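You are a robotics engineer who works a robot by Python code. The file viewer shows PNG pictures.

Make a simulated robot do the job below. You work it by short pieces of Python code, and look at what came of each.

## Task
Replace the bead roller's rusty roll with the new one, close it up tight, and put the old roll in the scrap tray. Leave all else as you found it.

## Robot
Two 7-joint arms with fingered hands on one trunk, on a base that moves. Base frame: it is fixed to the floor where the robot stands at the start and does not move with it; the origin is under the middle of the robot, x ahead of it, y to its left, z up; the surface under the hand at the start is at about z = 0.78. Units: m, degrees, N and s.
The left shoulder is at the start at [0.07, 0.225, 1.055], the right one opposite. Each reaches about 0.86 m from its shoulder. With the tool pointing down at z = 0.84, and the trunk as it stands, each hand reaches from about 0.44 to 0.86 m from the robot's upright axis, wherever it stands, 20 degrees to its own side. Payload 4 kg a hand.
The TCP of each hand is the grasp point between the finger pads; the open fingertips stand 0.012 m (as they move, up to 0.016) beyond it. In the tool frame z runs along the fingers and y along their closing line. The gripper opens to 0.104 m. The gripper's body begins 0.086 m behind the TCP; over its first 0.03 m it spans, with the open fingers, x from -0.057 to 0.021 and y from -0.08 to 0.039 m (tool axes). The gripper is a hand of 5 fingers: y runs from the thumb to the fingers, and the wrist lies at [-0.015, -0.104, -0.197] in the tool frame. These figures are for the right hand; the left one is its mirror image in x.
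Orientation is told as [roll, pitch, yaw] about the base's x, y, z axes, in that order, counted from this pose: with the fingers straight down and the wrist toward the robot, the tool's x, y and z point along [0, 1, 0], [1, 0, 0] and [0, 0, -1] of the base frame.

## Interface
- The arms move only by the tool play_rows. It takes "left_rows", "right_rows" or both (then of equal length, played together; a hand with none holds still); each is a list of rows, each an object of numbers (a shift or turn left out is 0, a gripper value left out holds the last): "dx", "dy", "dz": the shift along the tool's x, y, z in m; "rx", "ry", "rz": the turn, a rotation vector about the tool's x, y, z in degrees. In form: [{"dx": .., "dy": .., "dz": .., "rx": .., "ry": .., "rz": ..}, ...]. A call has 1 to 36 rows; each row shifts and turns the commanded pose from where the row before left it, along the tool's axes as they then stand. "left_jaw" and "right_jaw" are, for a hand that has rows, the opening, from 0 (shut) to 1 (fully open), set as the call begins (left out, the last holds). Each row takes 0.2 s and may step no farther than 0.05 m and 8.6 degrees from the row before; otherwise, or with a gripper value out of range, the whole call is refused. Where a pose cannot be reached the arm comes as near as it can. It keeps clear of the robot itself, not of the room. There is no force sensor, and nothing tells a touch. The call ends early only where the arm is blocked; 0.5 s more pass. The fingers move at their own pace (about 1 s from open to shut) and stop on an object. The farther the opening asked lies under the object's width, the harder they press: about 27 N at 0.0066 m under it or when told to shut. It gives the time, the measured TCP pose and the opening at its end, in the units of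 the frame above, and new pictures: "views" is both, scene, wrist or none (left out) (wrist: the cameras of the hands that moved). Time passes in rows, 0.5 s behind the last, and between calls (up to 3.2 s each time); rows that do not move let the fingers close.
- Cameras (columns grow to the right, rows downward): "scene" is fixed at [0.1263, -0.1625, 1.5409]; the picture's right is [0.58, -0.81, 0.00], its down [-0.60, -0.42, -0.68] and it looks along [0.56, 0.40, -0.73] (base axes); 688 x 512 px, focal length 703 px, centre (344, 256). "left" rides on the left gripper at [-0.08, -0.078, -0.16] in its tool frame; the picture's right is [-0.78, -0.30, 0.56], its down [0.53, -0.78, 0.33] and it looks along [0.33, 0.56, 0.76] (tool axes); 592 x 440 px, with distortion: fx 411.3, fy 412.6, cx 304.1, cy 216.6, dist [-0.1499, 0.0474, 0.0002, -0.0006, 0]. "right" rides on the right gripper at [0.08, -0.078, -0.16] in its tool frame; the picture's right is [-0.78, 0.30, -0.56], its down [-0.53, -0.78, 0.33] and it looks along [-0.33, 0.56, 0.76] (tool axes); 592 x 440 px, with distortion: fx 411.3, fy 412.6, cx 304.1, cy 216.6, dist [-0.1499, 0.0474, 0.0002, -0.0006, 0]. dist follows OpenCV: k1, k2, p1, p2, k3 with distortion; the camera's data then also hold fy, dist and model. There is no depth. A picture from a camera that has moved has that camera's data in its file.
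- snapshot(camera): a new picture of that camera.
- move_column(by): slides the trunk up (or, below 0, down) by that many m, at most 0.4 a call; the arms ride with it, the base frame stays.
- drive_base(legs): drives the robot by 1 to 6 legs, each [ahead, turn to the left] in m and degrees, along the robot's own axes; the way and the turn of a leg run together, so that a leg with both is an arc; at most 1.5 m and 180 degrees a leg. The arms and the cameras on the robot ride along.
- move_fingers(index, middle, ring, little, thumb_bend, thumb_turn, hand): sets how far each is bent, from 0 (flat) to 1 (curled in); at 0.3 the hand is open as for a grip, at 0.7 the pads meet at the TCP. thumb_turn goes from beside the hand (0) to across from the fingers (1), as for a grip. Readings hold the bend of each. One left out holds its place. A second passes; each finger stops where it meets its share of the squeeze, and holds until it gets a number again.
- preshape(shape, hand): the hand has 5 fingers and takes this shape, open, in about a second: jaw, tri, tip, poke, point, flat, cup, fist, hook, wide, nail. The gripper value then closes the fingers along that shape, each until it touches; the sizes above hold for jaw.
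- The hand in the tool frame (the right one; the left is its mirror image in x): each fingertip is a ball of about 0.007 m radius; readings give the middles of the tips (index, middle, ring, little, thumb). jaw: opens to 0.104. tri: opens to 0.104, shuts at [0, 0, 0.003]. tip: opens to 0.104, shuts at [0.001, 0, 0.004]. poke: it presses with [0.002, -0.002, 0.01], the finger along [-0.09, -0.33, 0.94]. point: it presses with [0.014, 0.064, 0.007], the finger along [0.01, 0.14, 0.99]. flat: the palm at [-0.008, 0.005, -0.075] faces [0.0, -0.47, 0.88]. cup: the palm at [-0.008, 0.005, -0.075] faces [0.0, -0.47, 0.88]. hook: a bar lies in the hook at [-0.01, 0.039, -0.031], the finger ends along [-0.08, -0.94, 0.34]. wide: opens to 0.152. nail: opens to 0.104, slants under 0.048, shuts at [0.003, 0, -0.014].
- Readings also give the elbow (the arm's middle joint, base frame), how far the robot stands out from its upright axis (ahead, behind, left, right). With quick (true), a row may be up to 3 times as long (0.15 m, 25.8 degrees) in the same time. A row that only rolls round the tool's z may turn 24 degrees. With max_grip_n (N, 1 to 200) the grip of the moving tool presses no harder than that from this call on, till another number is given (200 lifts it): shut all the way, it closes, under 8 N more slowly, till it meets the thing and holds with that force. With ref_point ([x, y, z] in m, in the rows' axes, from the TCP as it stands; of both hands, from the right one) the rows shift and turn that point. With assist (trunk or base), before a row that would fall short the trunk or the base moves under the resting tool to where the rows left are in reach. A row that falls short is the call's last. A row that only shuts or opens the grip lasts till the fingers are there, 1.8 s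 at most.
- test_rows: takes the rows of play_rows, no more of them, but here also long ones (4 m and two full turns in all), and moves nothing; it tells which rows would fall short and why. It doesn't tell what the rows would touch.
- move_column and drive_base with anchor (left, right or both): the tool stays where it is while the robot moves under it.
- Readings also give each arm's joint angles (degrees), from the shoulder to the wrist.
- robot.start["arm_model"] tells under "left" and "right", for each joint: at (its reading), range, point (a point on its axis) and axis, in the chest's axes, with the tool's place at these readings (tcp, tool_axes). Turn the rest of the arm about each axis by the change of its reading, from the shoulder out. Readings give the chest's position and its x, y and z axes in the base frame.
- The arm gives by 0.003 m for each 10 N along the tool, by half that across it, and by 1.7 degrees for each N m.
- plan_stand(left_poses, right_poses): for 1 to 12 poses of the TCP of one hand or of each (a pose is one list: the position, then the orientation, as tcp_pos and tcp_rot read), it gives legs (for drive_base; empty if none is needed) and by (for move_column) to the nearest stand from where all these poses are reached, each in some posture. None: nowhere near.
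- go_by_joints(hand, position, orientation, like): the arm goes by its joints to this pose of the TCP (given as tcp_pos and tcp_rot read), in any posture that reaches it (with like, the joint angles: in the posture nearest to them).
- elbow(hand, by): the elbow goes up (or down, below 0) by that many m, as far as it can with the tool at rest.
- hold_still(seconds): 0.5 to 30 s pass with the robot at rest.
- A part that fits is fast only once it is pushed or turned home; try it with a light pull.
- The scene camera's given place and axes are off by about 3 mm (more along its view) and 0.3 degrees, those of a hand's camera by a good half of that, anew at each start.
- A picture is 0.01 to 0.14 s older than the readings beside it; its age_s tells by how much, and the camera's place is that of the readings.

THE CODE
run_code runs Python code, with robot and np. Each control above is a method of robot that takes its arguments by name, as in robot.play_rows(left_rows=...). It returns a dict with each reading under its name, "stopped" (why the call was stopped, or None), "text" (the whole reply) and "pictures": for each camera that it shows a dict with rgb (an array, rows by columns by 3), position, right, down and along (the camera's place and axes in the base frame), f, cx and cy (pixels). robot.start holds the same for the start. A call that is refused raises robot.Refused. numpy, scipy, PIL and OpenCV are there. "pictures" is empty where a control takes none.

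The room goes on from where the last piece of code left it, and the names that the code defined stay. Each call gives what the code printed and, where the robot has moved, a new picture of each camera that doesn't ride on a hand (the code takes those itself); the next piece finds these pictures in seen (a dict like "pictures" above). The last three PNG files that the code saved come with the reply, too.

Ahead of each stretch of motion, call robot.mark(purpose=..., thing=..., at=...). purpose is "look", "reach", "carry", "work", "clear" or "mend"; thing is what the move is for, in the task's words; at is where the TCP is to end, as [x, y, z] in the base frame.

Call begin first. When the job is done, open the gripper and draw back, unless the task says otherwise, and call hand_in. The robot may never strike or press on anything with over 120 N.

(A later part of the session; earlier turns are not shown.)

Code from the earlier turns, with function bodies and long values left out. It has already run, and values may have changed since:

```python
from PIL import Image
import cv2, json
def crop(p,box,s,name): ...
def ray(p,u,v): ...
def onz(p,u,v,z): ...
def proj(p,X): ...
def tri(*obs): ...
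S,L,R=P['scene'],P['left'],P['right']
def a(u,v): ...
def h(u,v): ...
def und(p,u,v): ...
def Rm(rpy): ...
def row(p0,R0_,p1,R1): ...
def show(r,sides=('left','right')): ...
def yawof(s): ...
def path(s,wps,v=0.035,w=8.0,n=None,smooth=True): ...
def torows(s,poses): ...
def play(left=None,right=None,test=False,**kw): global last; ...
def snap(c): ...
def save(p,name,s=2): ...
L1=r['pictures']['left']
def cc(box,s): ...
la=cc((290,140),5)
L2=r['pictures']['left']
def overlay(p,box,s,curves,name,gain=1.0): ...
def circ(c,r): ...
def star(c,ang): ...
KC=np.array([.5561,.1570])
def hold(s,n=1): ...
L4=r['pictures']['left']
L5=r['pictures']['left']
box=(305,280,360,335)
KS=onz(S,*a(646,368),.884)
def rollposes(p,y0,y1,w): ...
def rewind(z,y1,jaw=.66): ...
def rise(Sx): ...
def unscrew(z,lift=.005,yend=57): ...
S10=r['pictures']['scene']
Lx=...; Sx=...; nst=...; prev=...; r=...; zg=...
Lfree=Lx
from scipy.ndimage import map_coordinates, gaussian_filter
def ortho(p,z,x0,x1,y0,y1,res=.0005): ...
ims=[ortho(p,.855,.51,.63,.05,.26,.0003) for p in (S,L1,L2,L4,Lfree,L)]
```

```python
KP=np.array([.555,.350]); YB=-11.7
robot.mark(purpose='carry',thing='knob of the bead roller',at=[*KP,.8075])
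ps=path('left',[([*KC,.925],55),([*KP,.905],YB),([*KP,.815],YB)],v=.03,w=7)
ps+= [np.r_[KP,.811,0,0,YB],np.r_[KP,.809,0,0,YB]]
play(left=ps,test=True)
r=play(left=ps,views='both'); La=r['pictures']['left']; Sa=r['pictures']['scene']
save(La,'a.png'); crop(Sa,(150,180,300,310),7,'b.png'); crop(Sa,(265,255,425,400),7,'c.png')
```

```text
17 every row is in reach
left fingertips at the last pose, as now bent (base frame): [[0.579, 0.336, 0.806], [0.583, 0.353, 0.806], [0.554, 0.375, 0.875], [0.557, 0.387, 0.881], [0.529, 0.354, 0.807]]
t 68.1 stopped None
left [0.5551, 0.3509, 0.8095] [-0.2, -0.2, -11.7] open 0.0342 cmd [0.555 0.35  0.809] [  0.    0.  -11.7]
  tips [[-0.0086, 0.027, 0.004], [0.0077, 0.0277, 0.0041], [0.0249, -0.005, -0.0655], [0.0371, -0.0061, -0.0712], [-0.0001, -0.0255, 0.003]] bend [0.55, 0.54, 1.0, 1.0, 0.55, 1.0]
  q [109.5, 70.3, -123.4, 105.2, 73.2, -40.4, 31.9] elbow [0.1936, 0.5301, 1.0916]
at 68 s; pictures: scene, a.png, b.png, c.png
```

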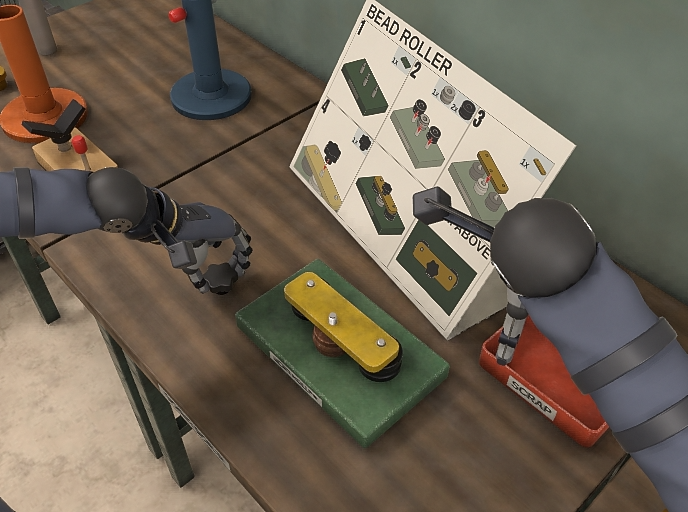

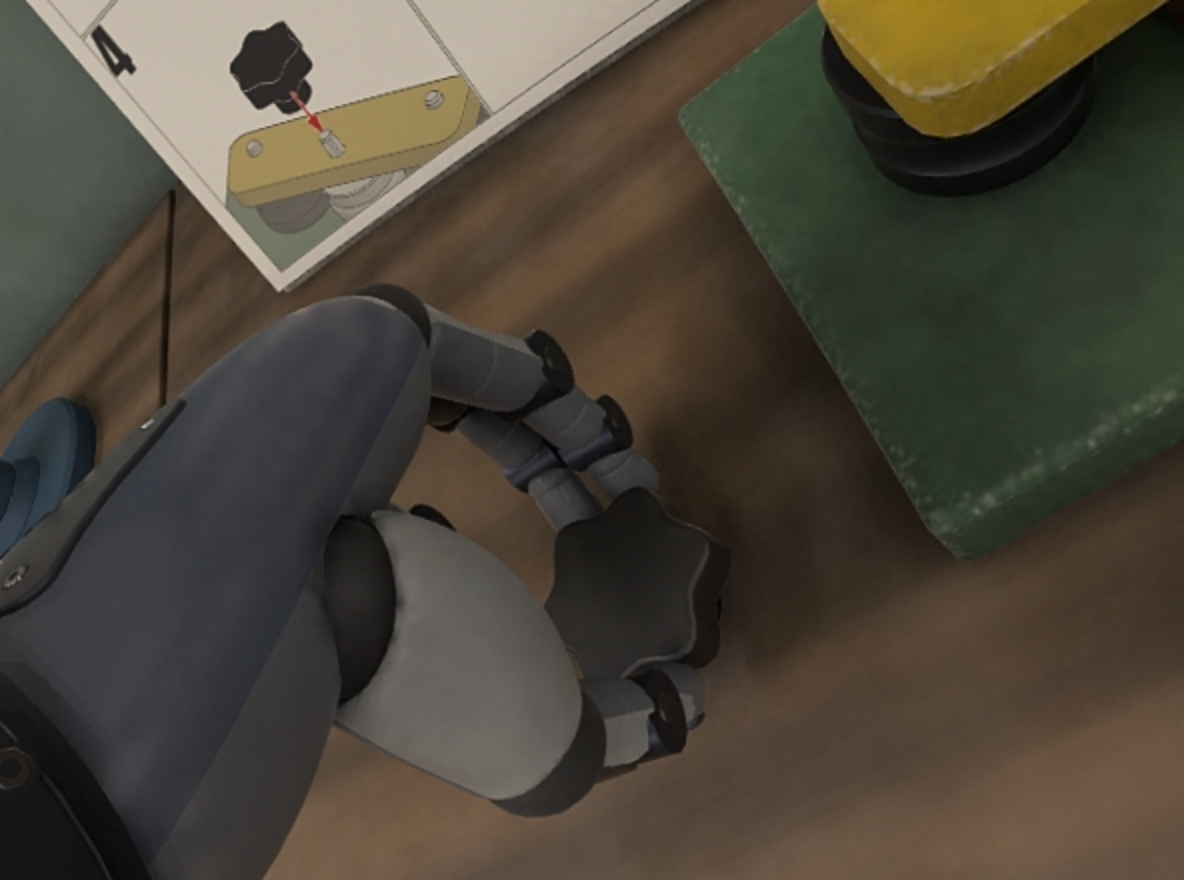

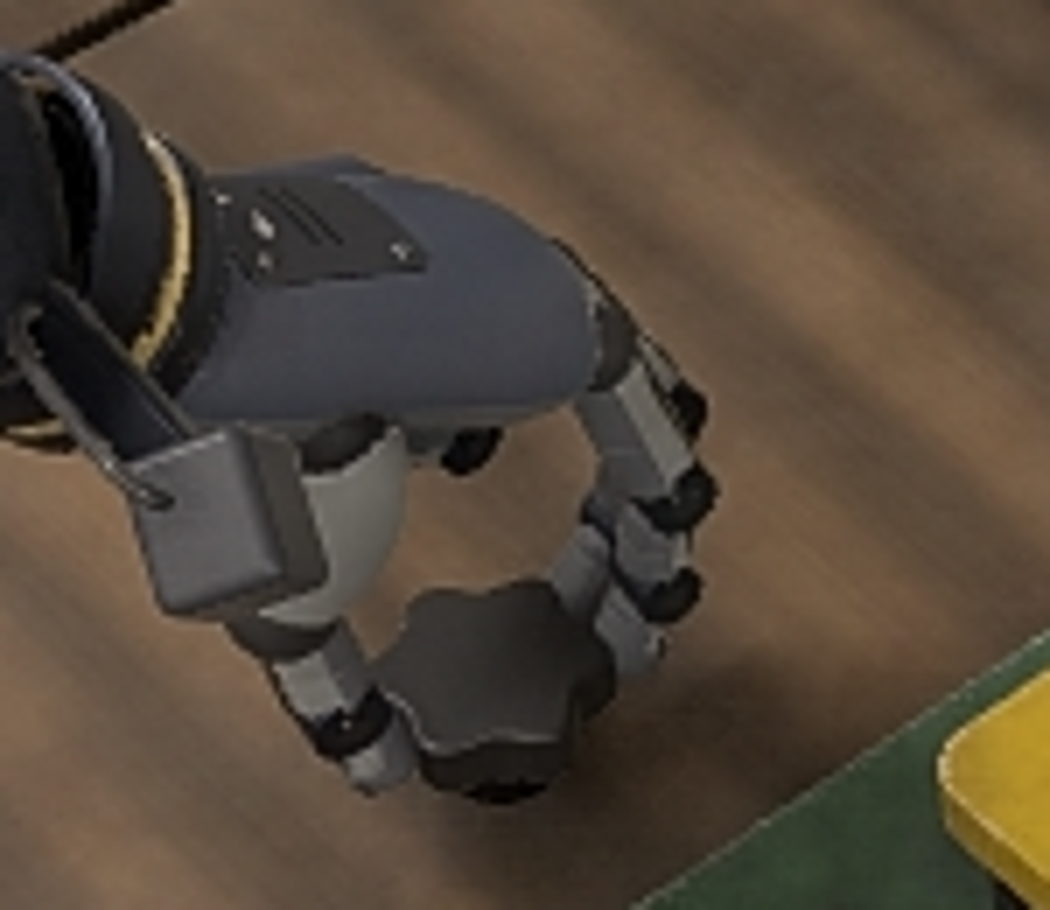

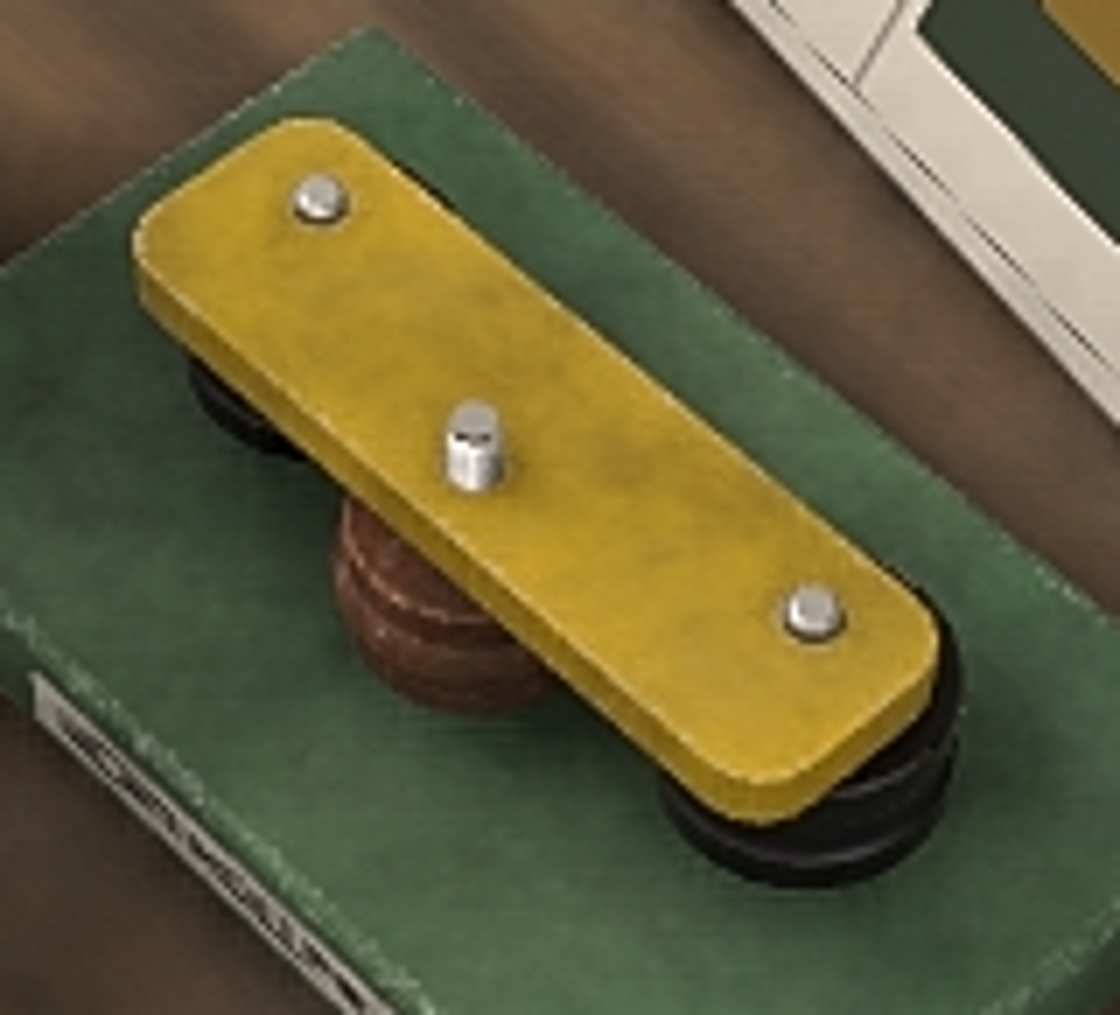

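```python
r=play(left=[np.r_[KP,.8075,0,0,YB]],views='wrist'); Lb=r['pictures']['left']
robot.mark(purpose='clear',thing='knob of the bead roller',at=[*KP,.8075])
r=play(left=hold('left',2),left_jaw=.72,views='both'); Lc=r['pictures']['left']; Sc=r['pictures']['scene']
BC=np.array([.5665,.1547])
robot.mark(purpose='reach',thing='yellow bridge of the bead roller',at=[*BC,.8565])
r=play(left=path('left',[([*KP,.895],YB),([*BC,.905],YB),([*BC,.885],YB)],v=.035),left_jaw=.8,views='both'); Ld=r['pictures']['left']; Sd=r['pictures']['scene']
save(Ld,'a.png')
Image.fromarray(np.hstack([np.array(crop(x,(260,230,380,350),4,'b.png')) for x in(La,Lb,Lc)])).save('b.png')
```

```text
t 68.5 stopped None
left [0.5552, 0.351, 0.8091] [-0.2, -0.2, -11.7] open 0.0342 cmd [0.555  0.35   0.8075] [  0.    0.  -11.7]
  tips [[-0.0086, 0.027, 0.004], [0.0077, 0.0277, 0.0041], [0.0249, -0.005, -0.0655], [0.0371, -0.0061, -0.0712], [-0.0001, -0.0255, 0.003]] bend [0.55, 0.54, 1.0, 1.0, 0.55, 1.0]
  q [109.5, 70.3, -123.4, 105.2, 73.1, -40.3, 31.9] elbow [0.1936, 0.5301, 1.0916]
t 70.1 stopped None
left [0.5537, 0.3504, 0.8086] [-0.2, -0.2, -11.7] open 0.0777 cmd [0.555  0.35   0.8075] [  0.    0.  -11.7]
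  tips [[-0.0085, 0.0452, 0.0042], [0.0091, 0.0451, 0.0031], [0.0251, -0.0067, -0.055], [0.0356, -0.0085, -0.0619], [0.0008, -0.0453, 0.0028]] bend [0.41, 0.41, 0.95, 0.97, 0.4, 0.99]
  q [109.4, 70.3, -123.4, 105.1, 73.1, -40.3, 31.9] elbow [0.1953, 0.5307, 1.0935]
t 72.6 stopped None
left [0.5662, 0.1536, 0.8865] [-0.1, -0.2, -11.7] open 0.0857 cmd [0.5665 0.1547 0.885 ] [  0.    0.  -11.7]
  tips [[-0.0092, 0.0486, 0.0033], [0.0095, 0.0483, 0.0043], [0.0251, -0.0067, -0.055], [0.0356, -0.0085, -0.0619], [0.0008, -0.0502, 0.0029]] bend [0.38, 0.38, 0.95, 0.96, 0.37, 0.99]
  q [112.6, 44.9, -114.1, 110.3, 69.3, -56.1, 62.6] elbow [0.3025, 0.4431, 1.1448]
at 73 s; pictures: scene, a.png, b.png
```

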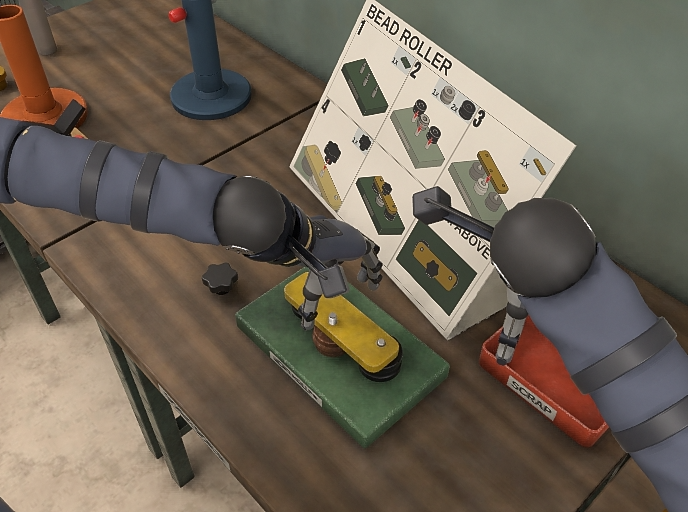

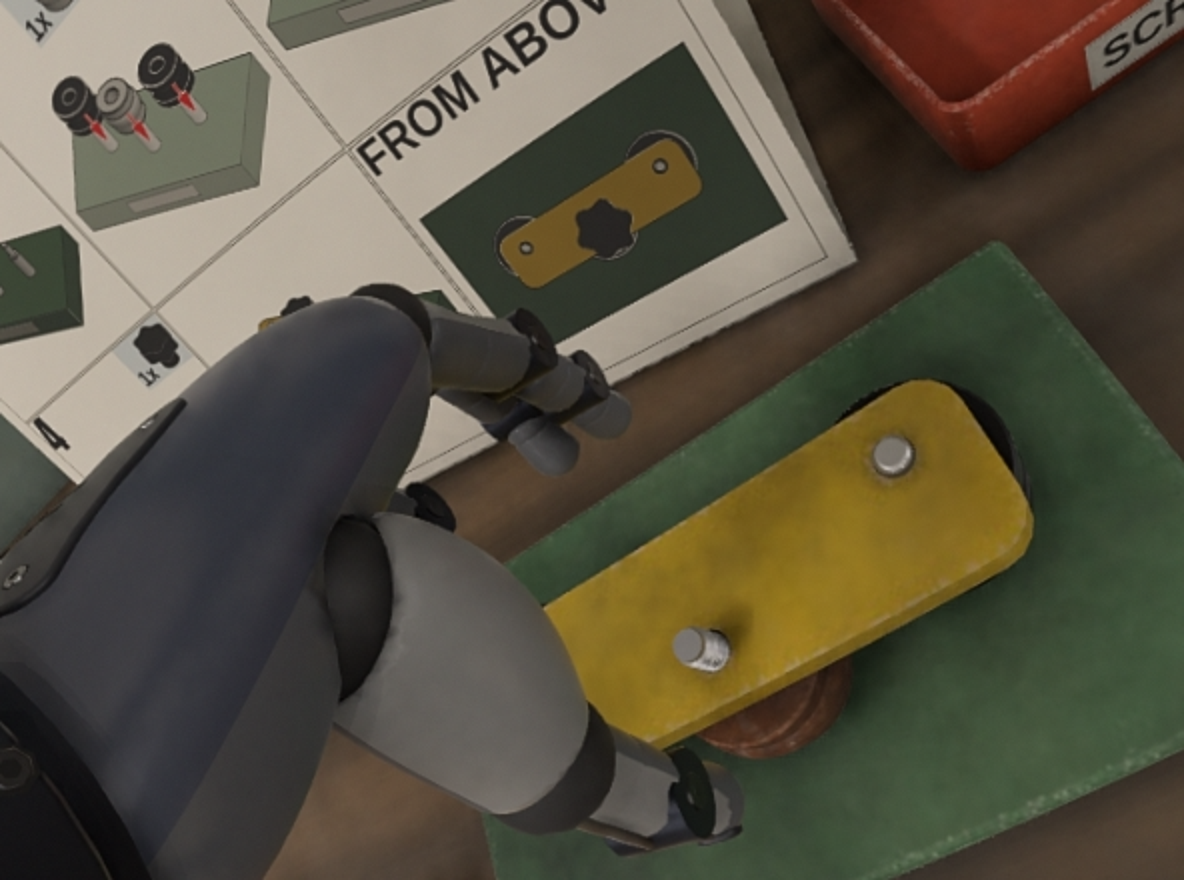

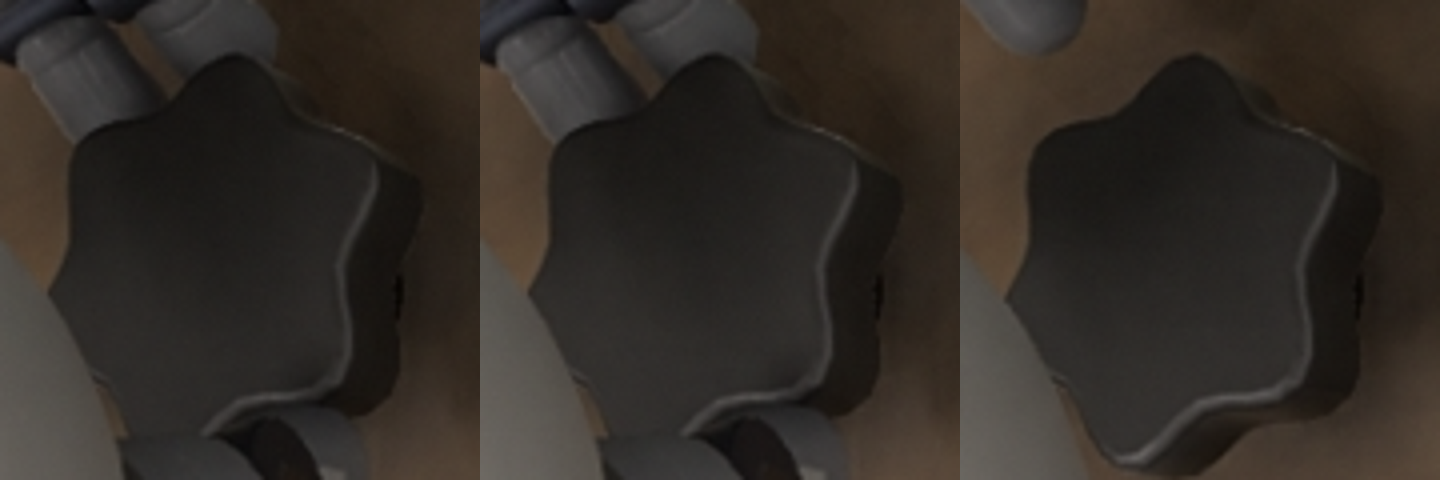

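```python
yb=np.radians(-11.7); ex=np.array([np.cos(yb),np.sin(yb),0]); ey=np.array([-np.sin(yb),np.cos(yb),0])
def rrect(c,hx,hy,r,ex=ex,ey=ey):
    P_=[]
    for sx,sy,a0 in((1,1,0),(-1,1,90),(-1,-1,180),(1,-1,270)):
        for t in np.radians(np.linspace(a0,a0+90,8)): P_.append([sx*(hx-r)+r*np.cos(t),sy*(hy-r)+r*np.sin(t)])
    P_=np.array(P_+[P_[0]]); d=np.r_[0,np.cumsum(np.linalg.norm(np.diff(P_,axis=0),axis=1))]; t=np.arange(0,d[-1],.0015)
    return np.array(c)+np.interp(t,d,P_[:,0])[:,None]*ex+np.interp(t,d,P_[:,1])[:,None]*ey
ST=np.array([.5552,.157]); PL=np.array([.587,.2157]); PR=np.array([.5612,.0903])
def model(zb=.856): return [rrect([.566,.1547,zb],.025,.085,.011),rrect([.566,.1547,zb-.010],.025,.085,.011),circ([*ST,.868],.004),np.vstack([circ([*PR,.858],.004),circ([*PL,.858],.004)]),circ([*ST,.845],.0225),circ([*ST,.826],.026)]
overlay(Ld,(260,170,540,400),5,model(),'a.png',1.4)
overlay(L1,(290,140,430,400),5,model(),'b.png',1.4)
overlay(La,(390,0,592,120),6,model()+[circ([*PL,.809],.027),circ([*PL,.845],.027)],'c.png',1.8)
print(tri((Ld,*h(686,644)),(Sa,265+474/7-.5,255+420/7-.5)))
```

```text
(array([0.5581, 0.1607, 0.8578]), [0.0012899769861063465, 0.0012899769861063805])
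at 73 s; pictures: a.png, b.png, c.png
```

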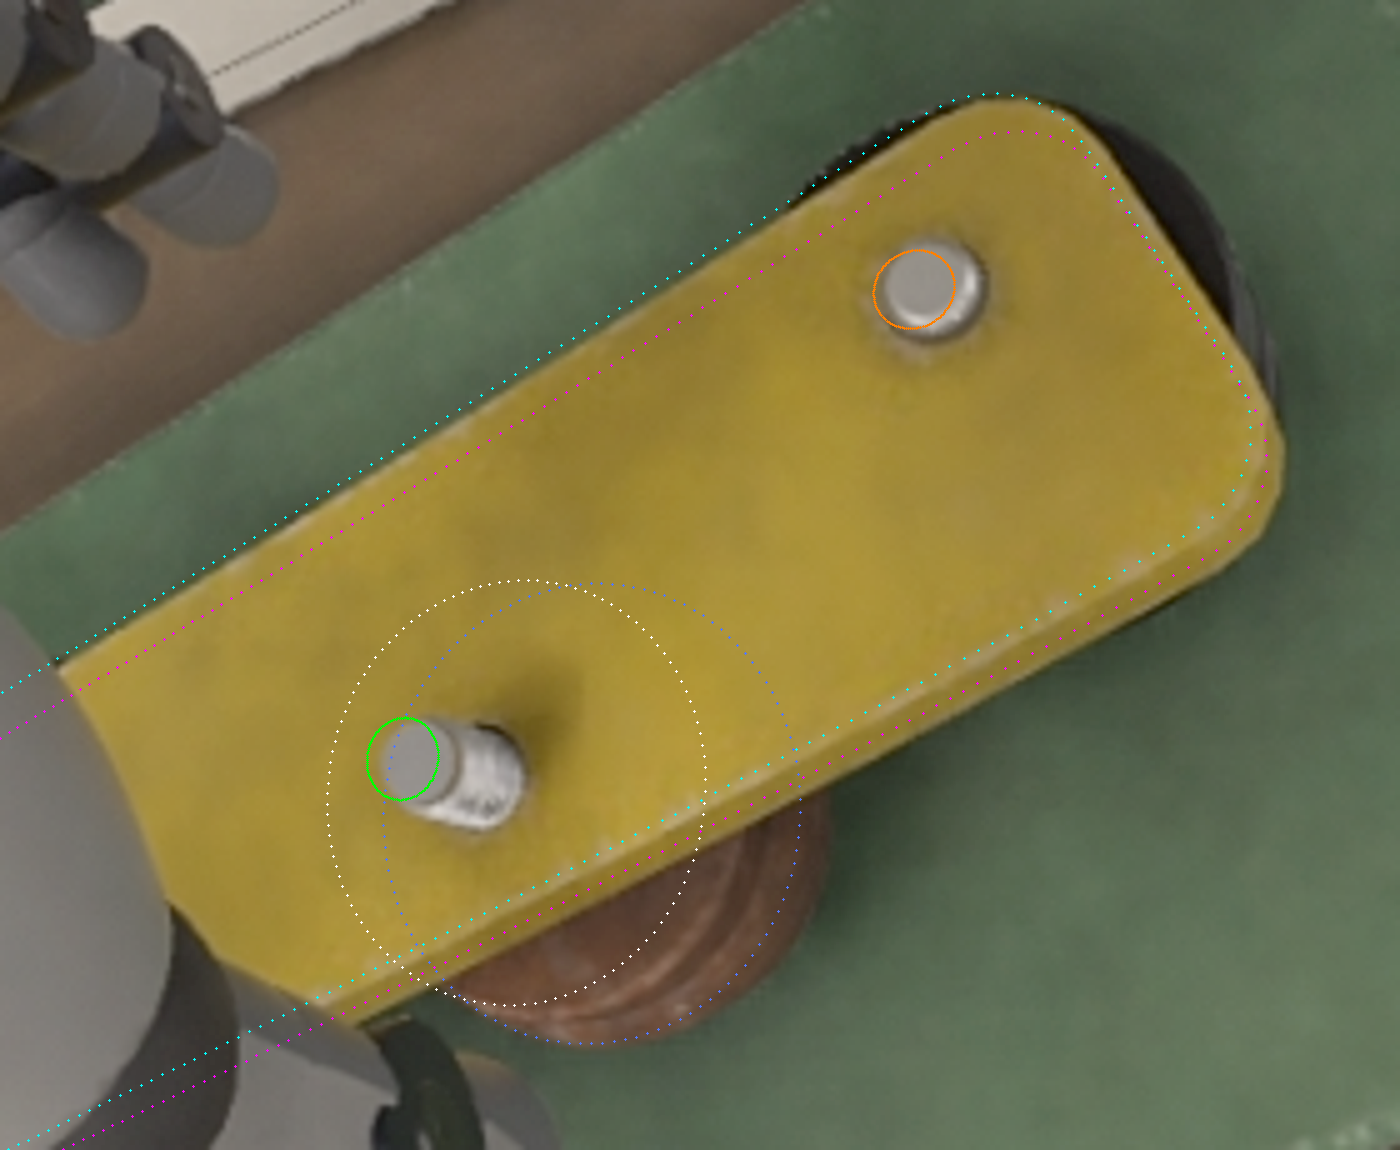

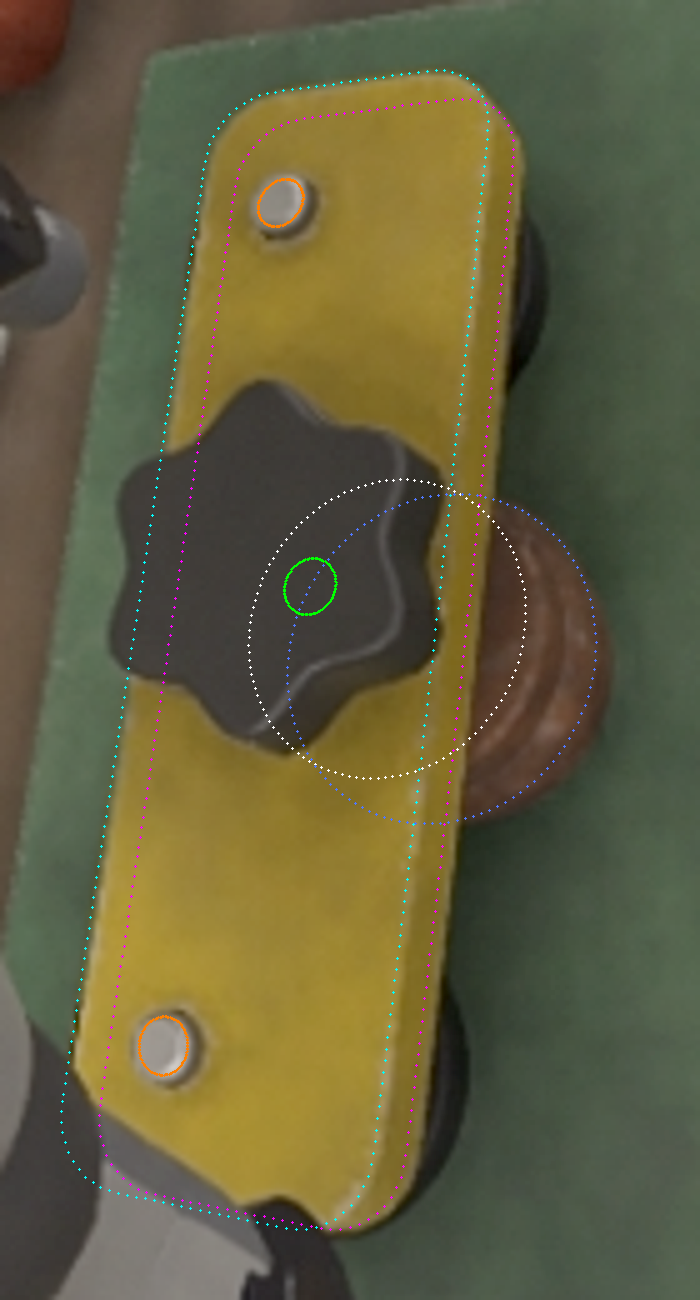

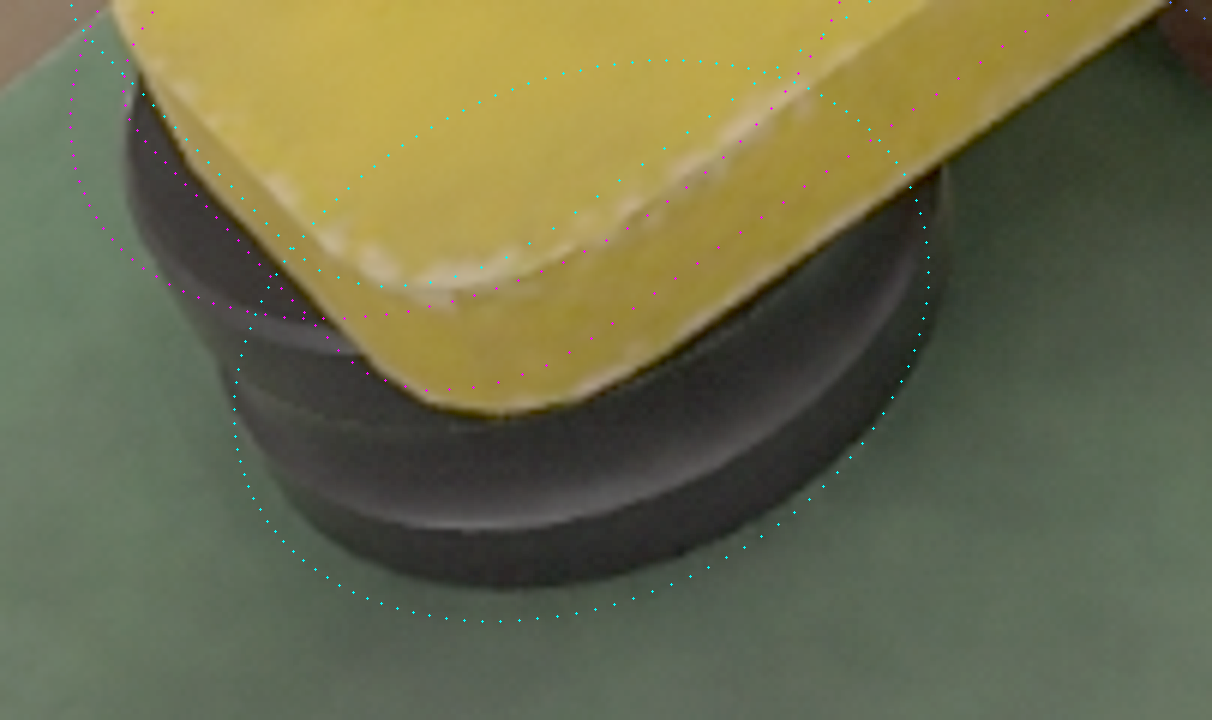

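```python
BC=np.array([.5663,.1547]); ZB=.8525
r=play(left=path('left',[([*BC,ZB],YB)],n=4),views='wrist'); Le0=r['pictures']['left']
r=play(left=hold('left'),left_jaw=0.,views='both'); Le=r['pictures']['left']; Se=r['pictures']['scene']
save(Le,'a.png'); crop(Se,(265,255,425,400),7,'c.png')
```

```text
t 73.8 stopped None
left [0.5653, 0.1551, 0.8538] [-0.2, 0.0, -11.8] open 0.0857 cmd [0.5663 0.1547 0.8525] [  0.    0.  -11.7]
  tips [[-0.0092, 0.0486, 0.0033], [0.0095, 0.0483, 0.0043], [0.0251, -0.0067, -0.055], [0.0356, -0.0085, -0.0619], [0.0008, -0.0502, 0.0029]] bend [0.38, 0.38, 0.95, 0.96, 0.37, 0.99]
  q [109.3, 44.7, -116.1, 110.8, 63.8, -53.6, 66.0] elbow [0.3062, 0.4458, 1.1309]
t 76.5 stopped None
left [0.5652, 0.1551, 0.8538] [-0.2, 0.1, -11.8] open 0.0403 cmd [0.5663 0.1547 0.8525] [  0.    0.  -11.7]
  tips [[-0.0088, 0.0306, 0.0044], [0.0095, 0.0297, 0.0045], [0.0251, -0.0063, -0.0612], [0.0359, -0.0072, -0.0669], [-0.0006, -0.0296, 0.003]] bend [0.52, 0.53, 0.99, 1.0, 0.55, 1.0]
  q [109.3, 44.7, -116.1, 110.8, 63.9, -53.6, 66.0] elbow [0.3062, 0.4458, 1.1309]
at 76 s; pictures: scene, a.png, c.png
```

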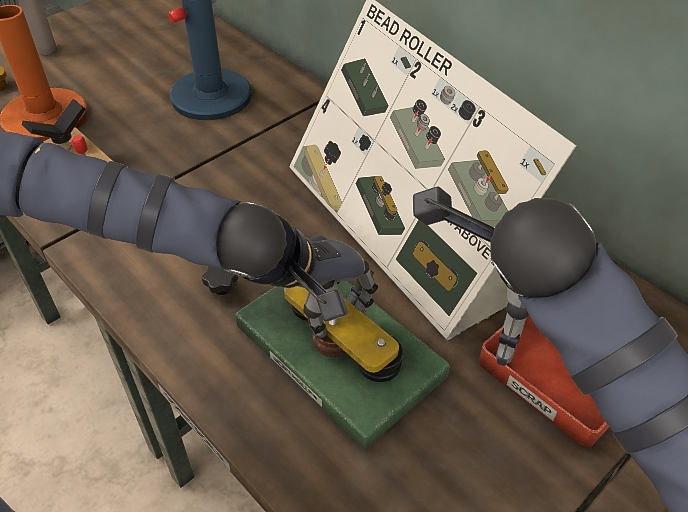

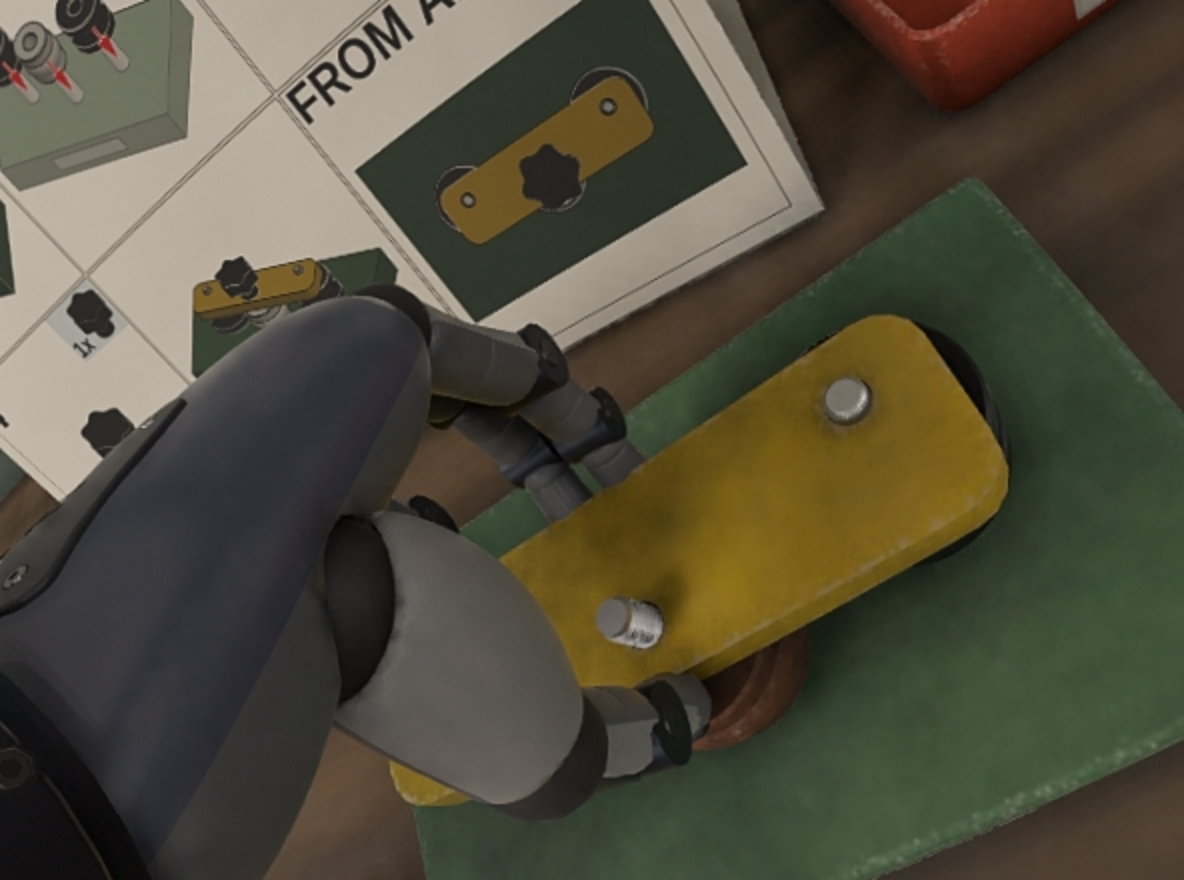

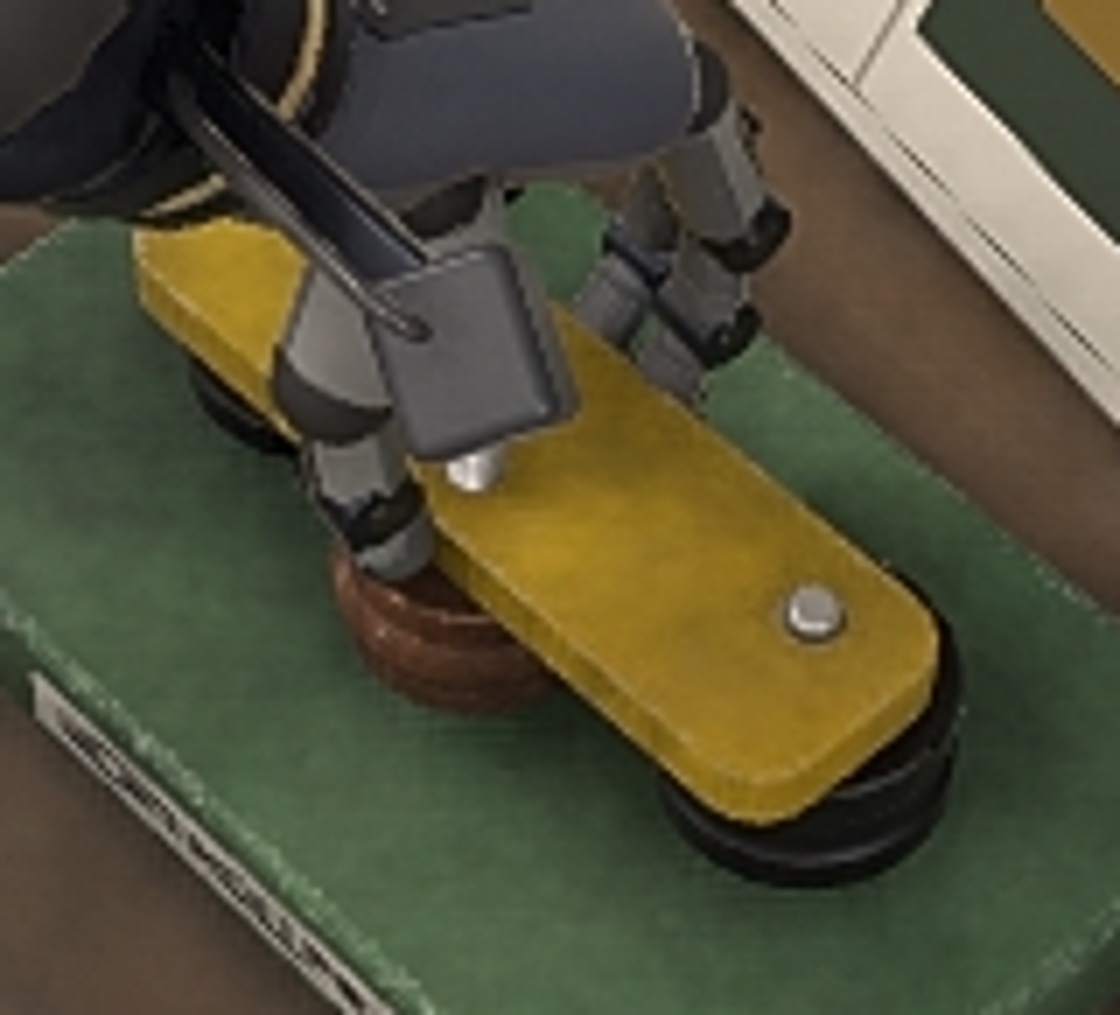

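```python
robot.mark(purpose='carry',thing='yellow bridge (lift off the pins)',at=[*BC,.887])
ps=[np.r_[BC,z,0,0,YB] for z in (.855,.859,.864,.870,.877,.883,.887)]
r=play(left=ps,views='both'); Lf=r['pictures']['left']; Sf=r['pictures']['scene']
save(Lf,'a.png'); crop(Sf,(265,245,425,390),7,'c.png')
```

```text
t 79.0 stopped None
left [0.5653, 0.1544, 0.8879] [-0.2, 0.1, -11.8] open 0.0388 cmd [0.5663 0.1547 0.887 ] [  0.    0.  -11.7]
  tips [[-0.0083, 0.0285, 0.004], [0.0085, 0.0285, 0.0042], [0.0247, -0.0058, -0.0656], [0.0362, -0.0059, -0.0704], [-0.0006, -0.0296, 0.003]] bend [0.53, 0.53, 1.0, 1.0, 0.55, 1.0]
  q [112.6, 45.3, -113.7, 110.6, 69.4, -56.4, 62.3] elbow [0.2991, 0.4449, 1.1475]
at 79 s; pictures: scene, a.png, c.png
```

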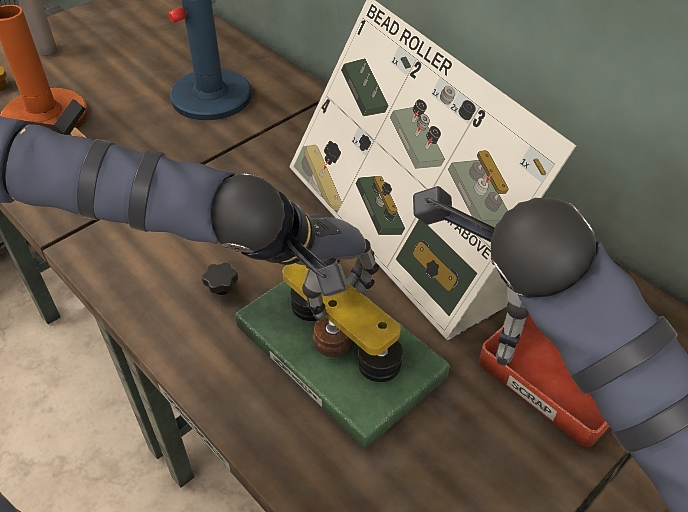

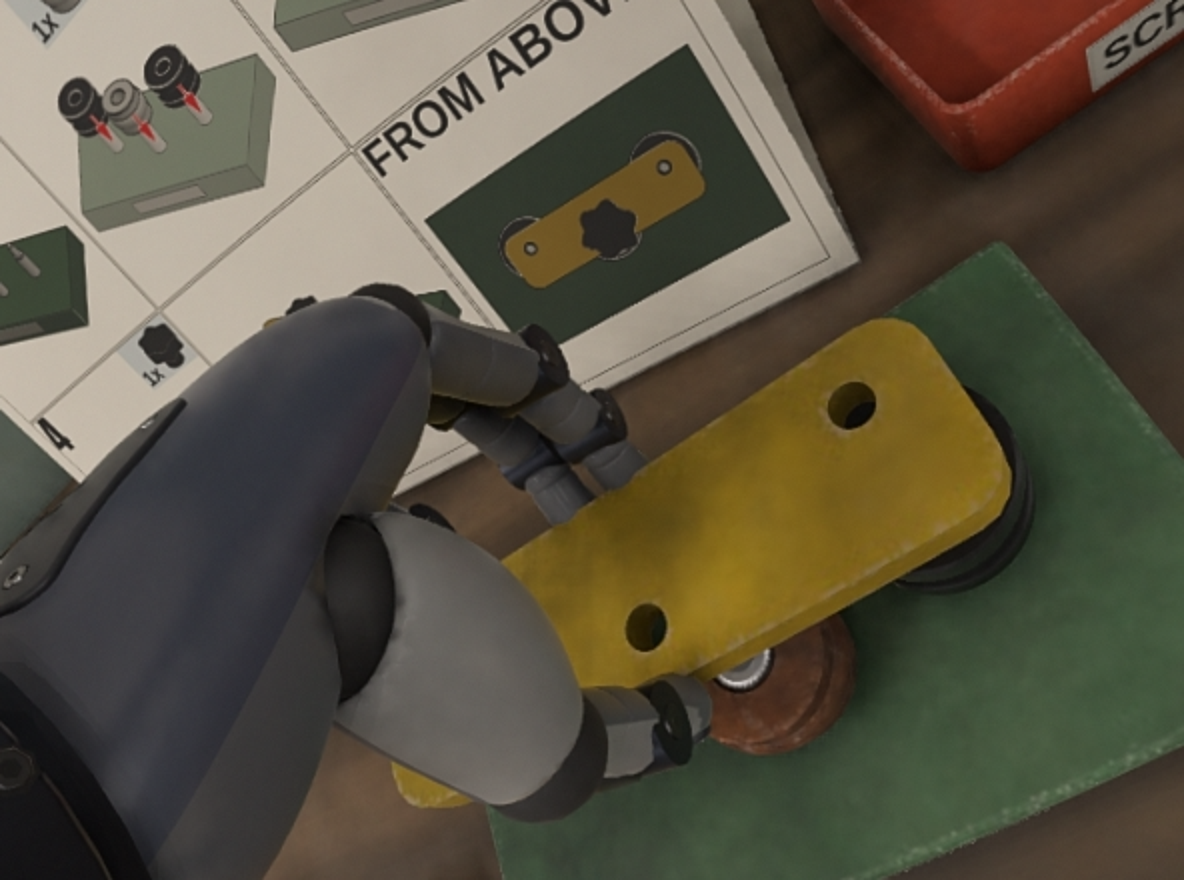

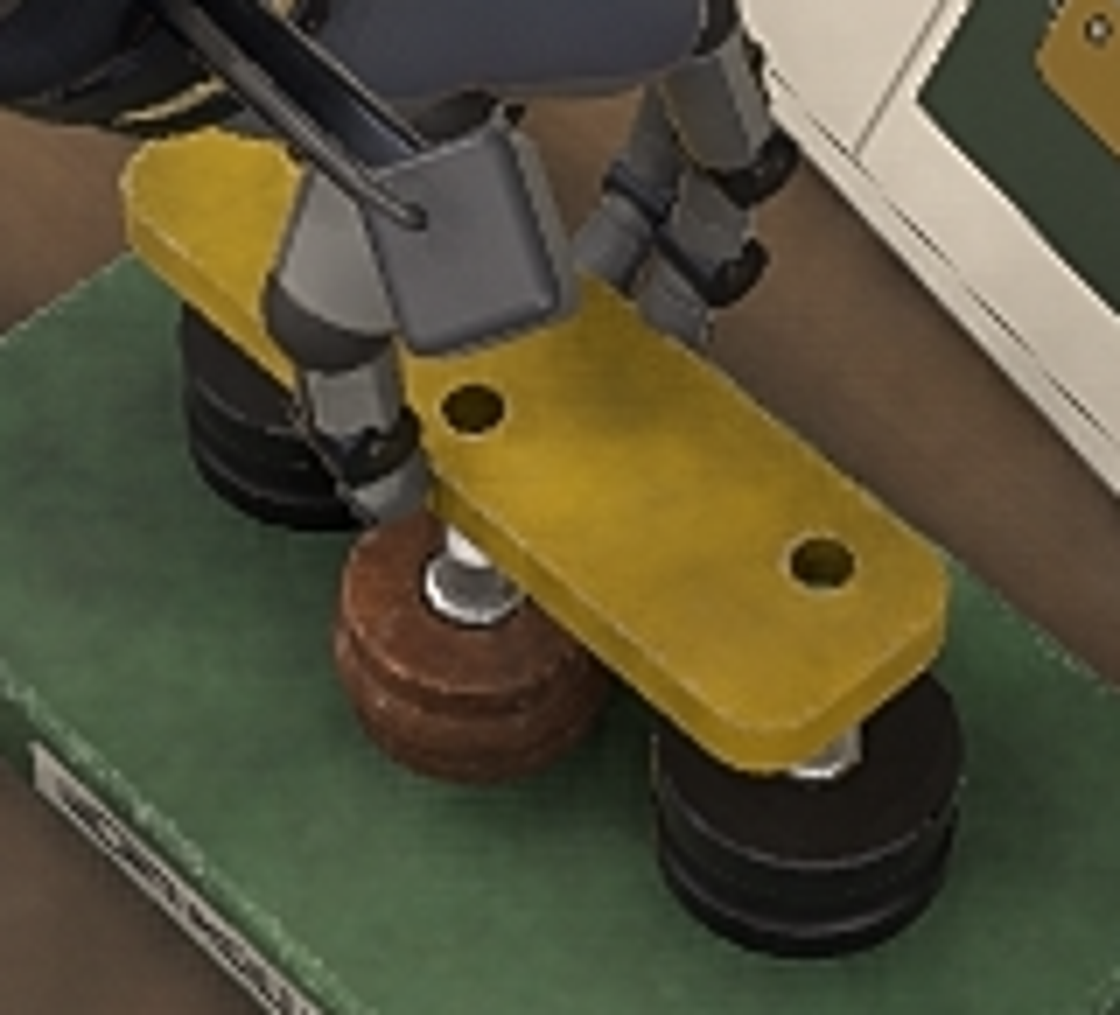

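```python
robot.mark(purpose='reach',thing='rusty roll (left hand holds the bridge aside)',at=[.5555,.157,.833])
r=robot.preshape(shape='tri',hand='right')
pl=path('left',[([*BC,.905],YB),([.57,.43,.915],YB)],n=11)
pr=path('right',[([.5565,.157,.945],-5),([.5565,.157,.895],-5)],n=12)
pr=hold('right',3)+pr
play(left=pl,right=pr,test=True)
r=play(left=pl,right=pr,right_jaw=.8,views='both'); R1=r['pictures']['right']; S11=r['pictures']['scene']; Lg=r['pictures']['left']
save(R1,'a.png'); save(Lg,'b.png')
```

```text
15 every row is in reach
left fingertips at the last pose, as now bent (base frame): [[0.596, 0.415, 0.912], [0.599, 0.433, 0.912], [0.569, 0.455, 0.981], [0.571, 0.466, 0.986], [0.541, 0.436, 0.913]]
right fingertips at the last pose, as now bent (base frame): [[0.615, 0.161, 0.893], [0.614, 0.143, 0.892], [0.547, 0.133, 0.949], [0.544, 0.122, 0.953], [0.497, 0.162, 0.894]]
t 84.0 stopped None
left [0.5677, 0.4286, 0.915] [-0.1, -0.1, -11.7] open 0.0387 cmd [0.57  0.43  0.915] [  0.    0.  -11.7]
  tips [[-0.0083, 0.0285, 0.004], [0.0088, 0.0297, 0.0043], [0.0247, -0.0058, -0.0656], [0.0374, -0.0062, -0.07], [-0.0006, -0.0296, 0.003]] bend [0.53, 0.53, 1.0, 1.0, 0.55, 1.0]
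  q [117.6, 74.6, -114.7, 93.3, 93.2, -54.8, 6.7] elbow [0.1698, 0.5396, 1.1013]
right [0.5555, 0.1573, 0.8964] [0.0, 0.0, -5.1] open 0.0823 cmd [0.5565 0.157  0.895 ] [ 0.  0. -5.]
  tips [[0.0092, 0.0493, 0.0041], [-0.0096, 0.0487, 0.0032], [-0.0253, -0.0065, -0.0543], [-0.0366, -0.0081, -0.0626], [0.0001, -0.0496, 0.0029]] bend [0.38, 0.38, 0.95, 0.96, 0.39, 0.98]
  q [95.3, -9.0, -90.2, 73.9, -121.6, 89.3, -91.8] elbow [0.3897, -0.1524, 1.0907]
at 84 s; pictures: scene, a.png, b.png
```

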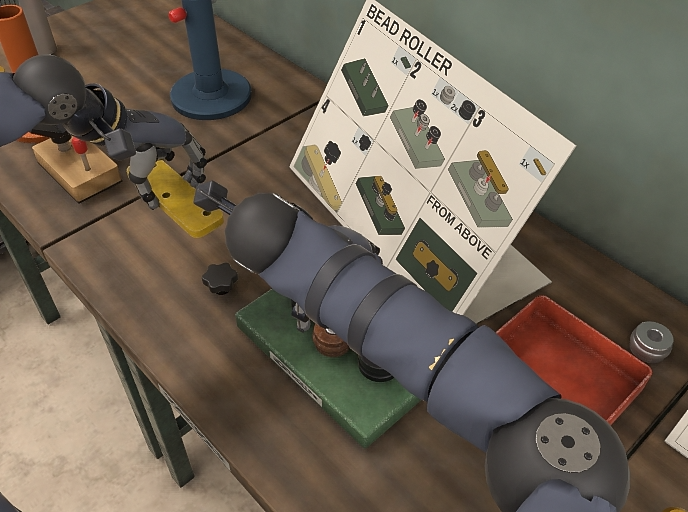

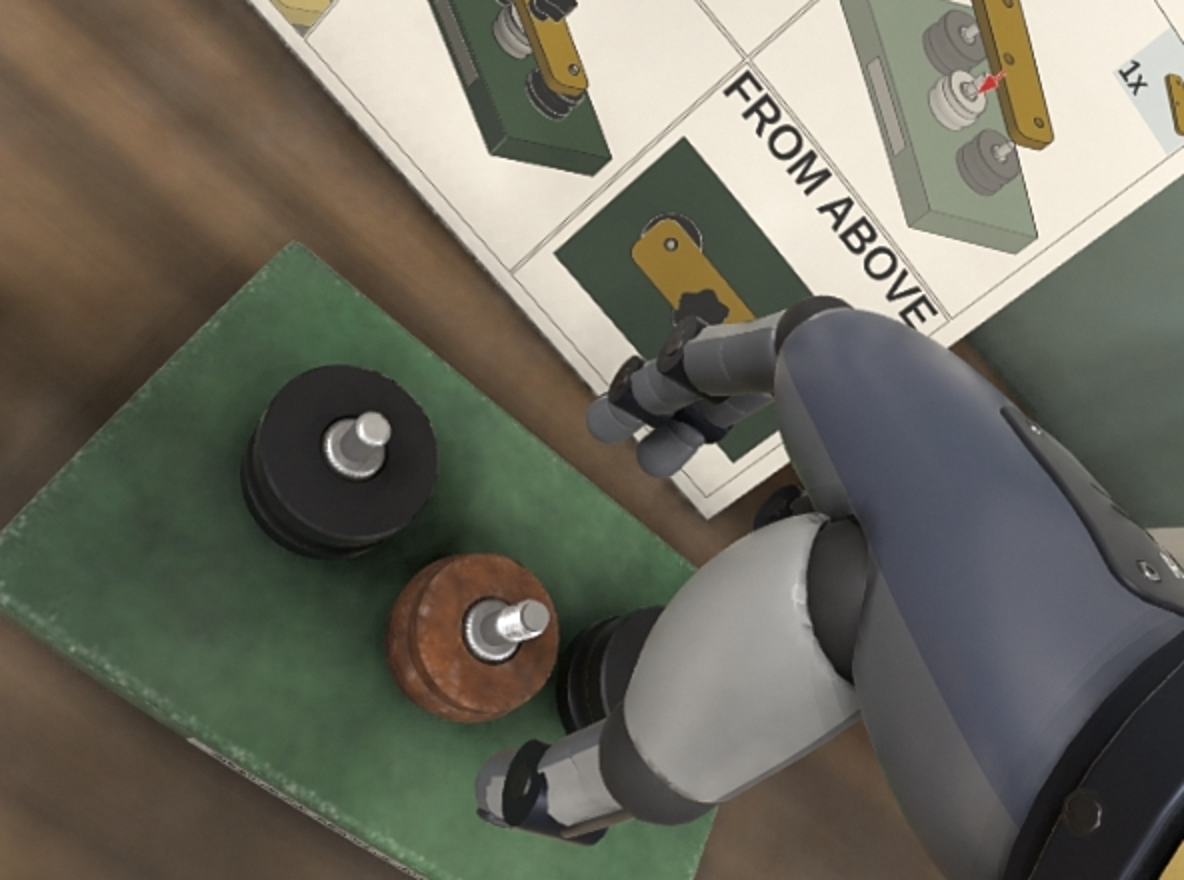

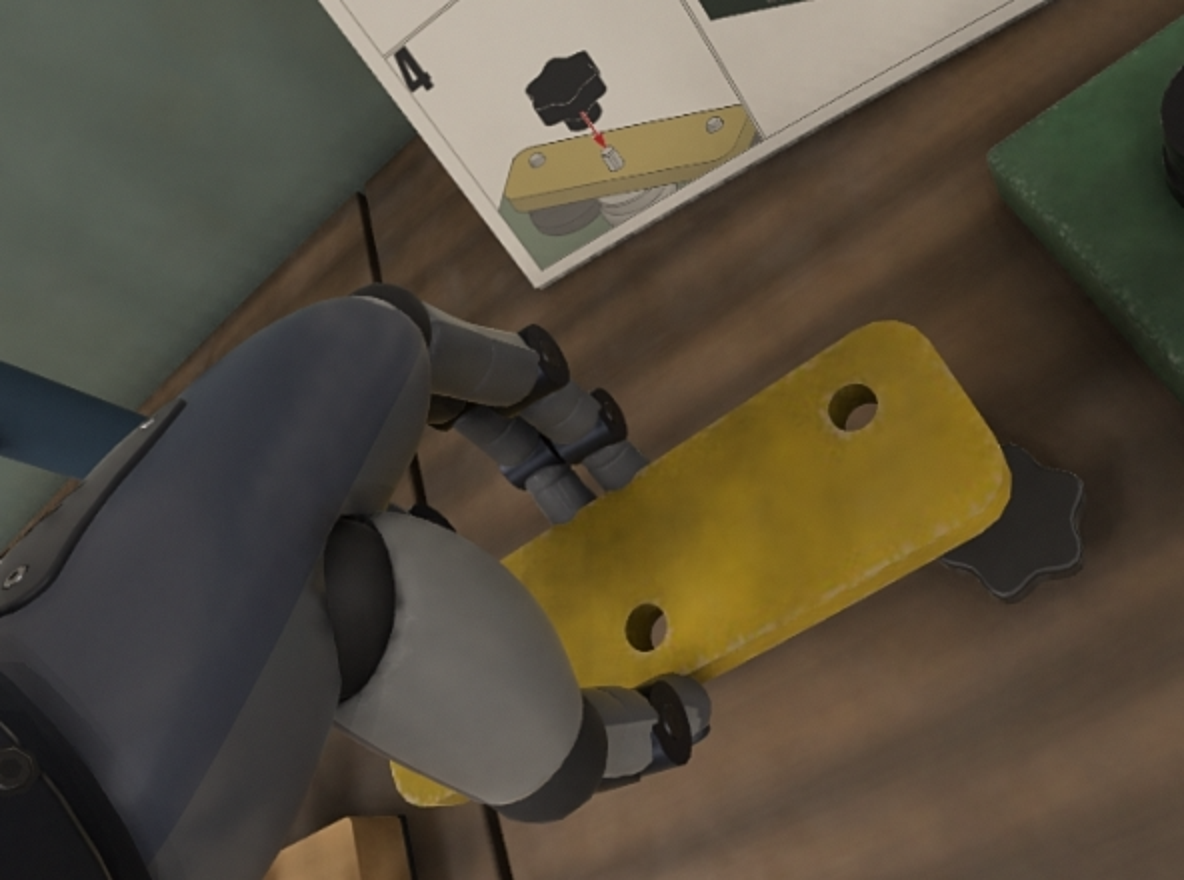

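```python
overlay(R1,(180,260,300,375),10,[circ([*ST,.867],.004),circ([*ST,.843],.008),circ([*ST,.841],.0225),circ([*ST,.825],.026),circ([*ST,.809],.0225)],'a.png',1.4)
crop(S11,(615,305,688,378),14,'b.png')
crop(S11,(480,270,688,470),5,'c.png')
```

```text
at 84 s; pictures: a.png, b.png, c.png
```

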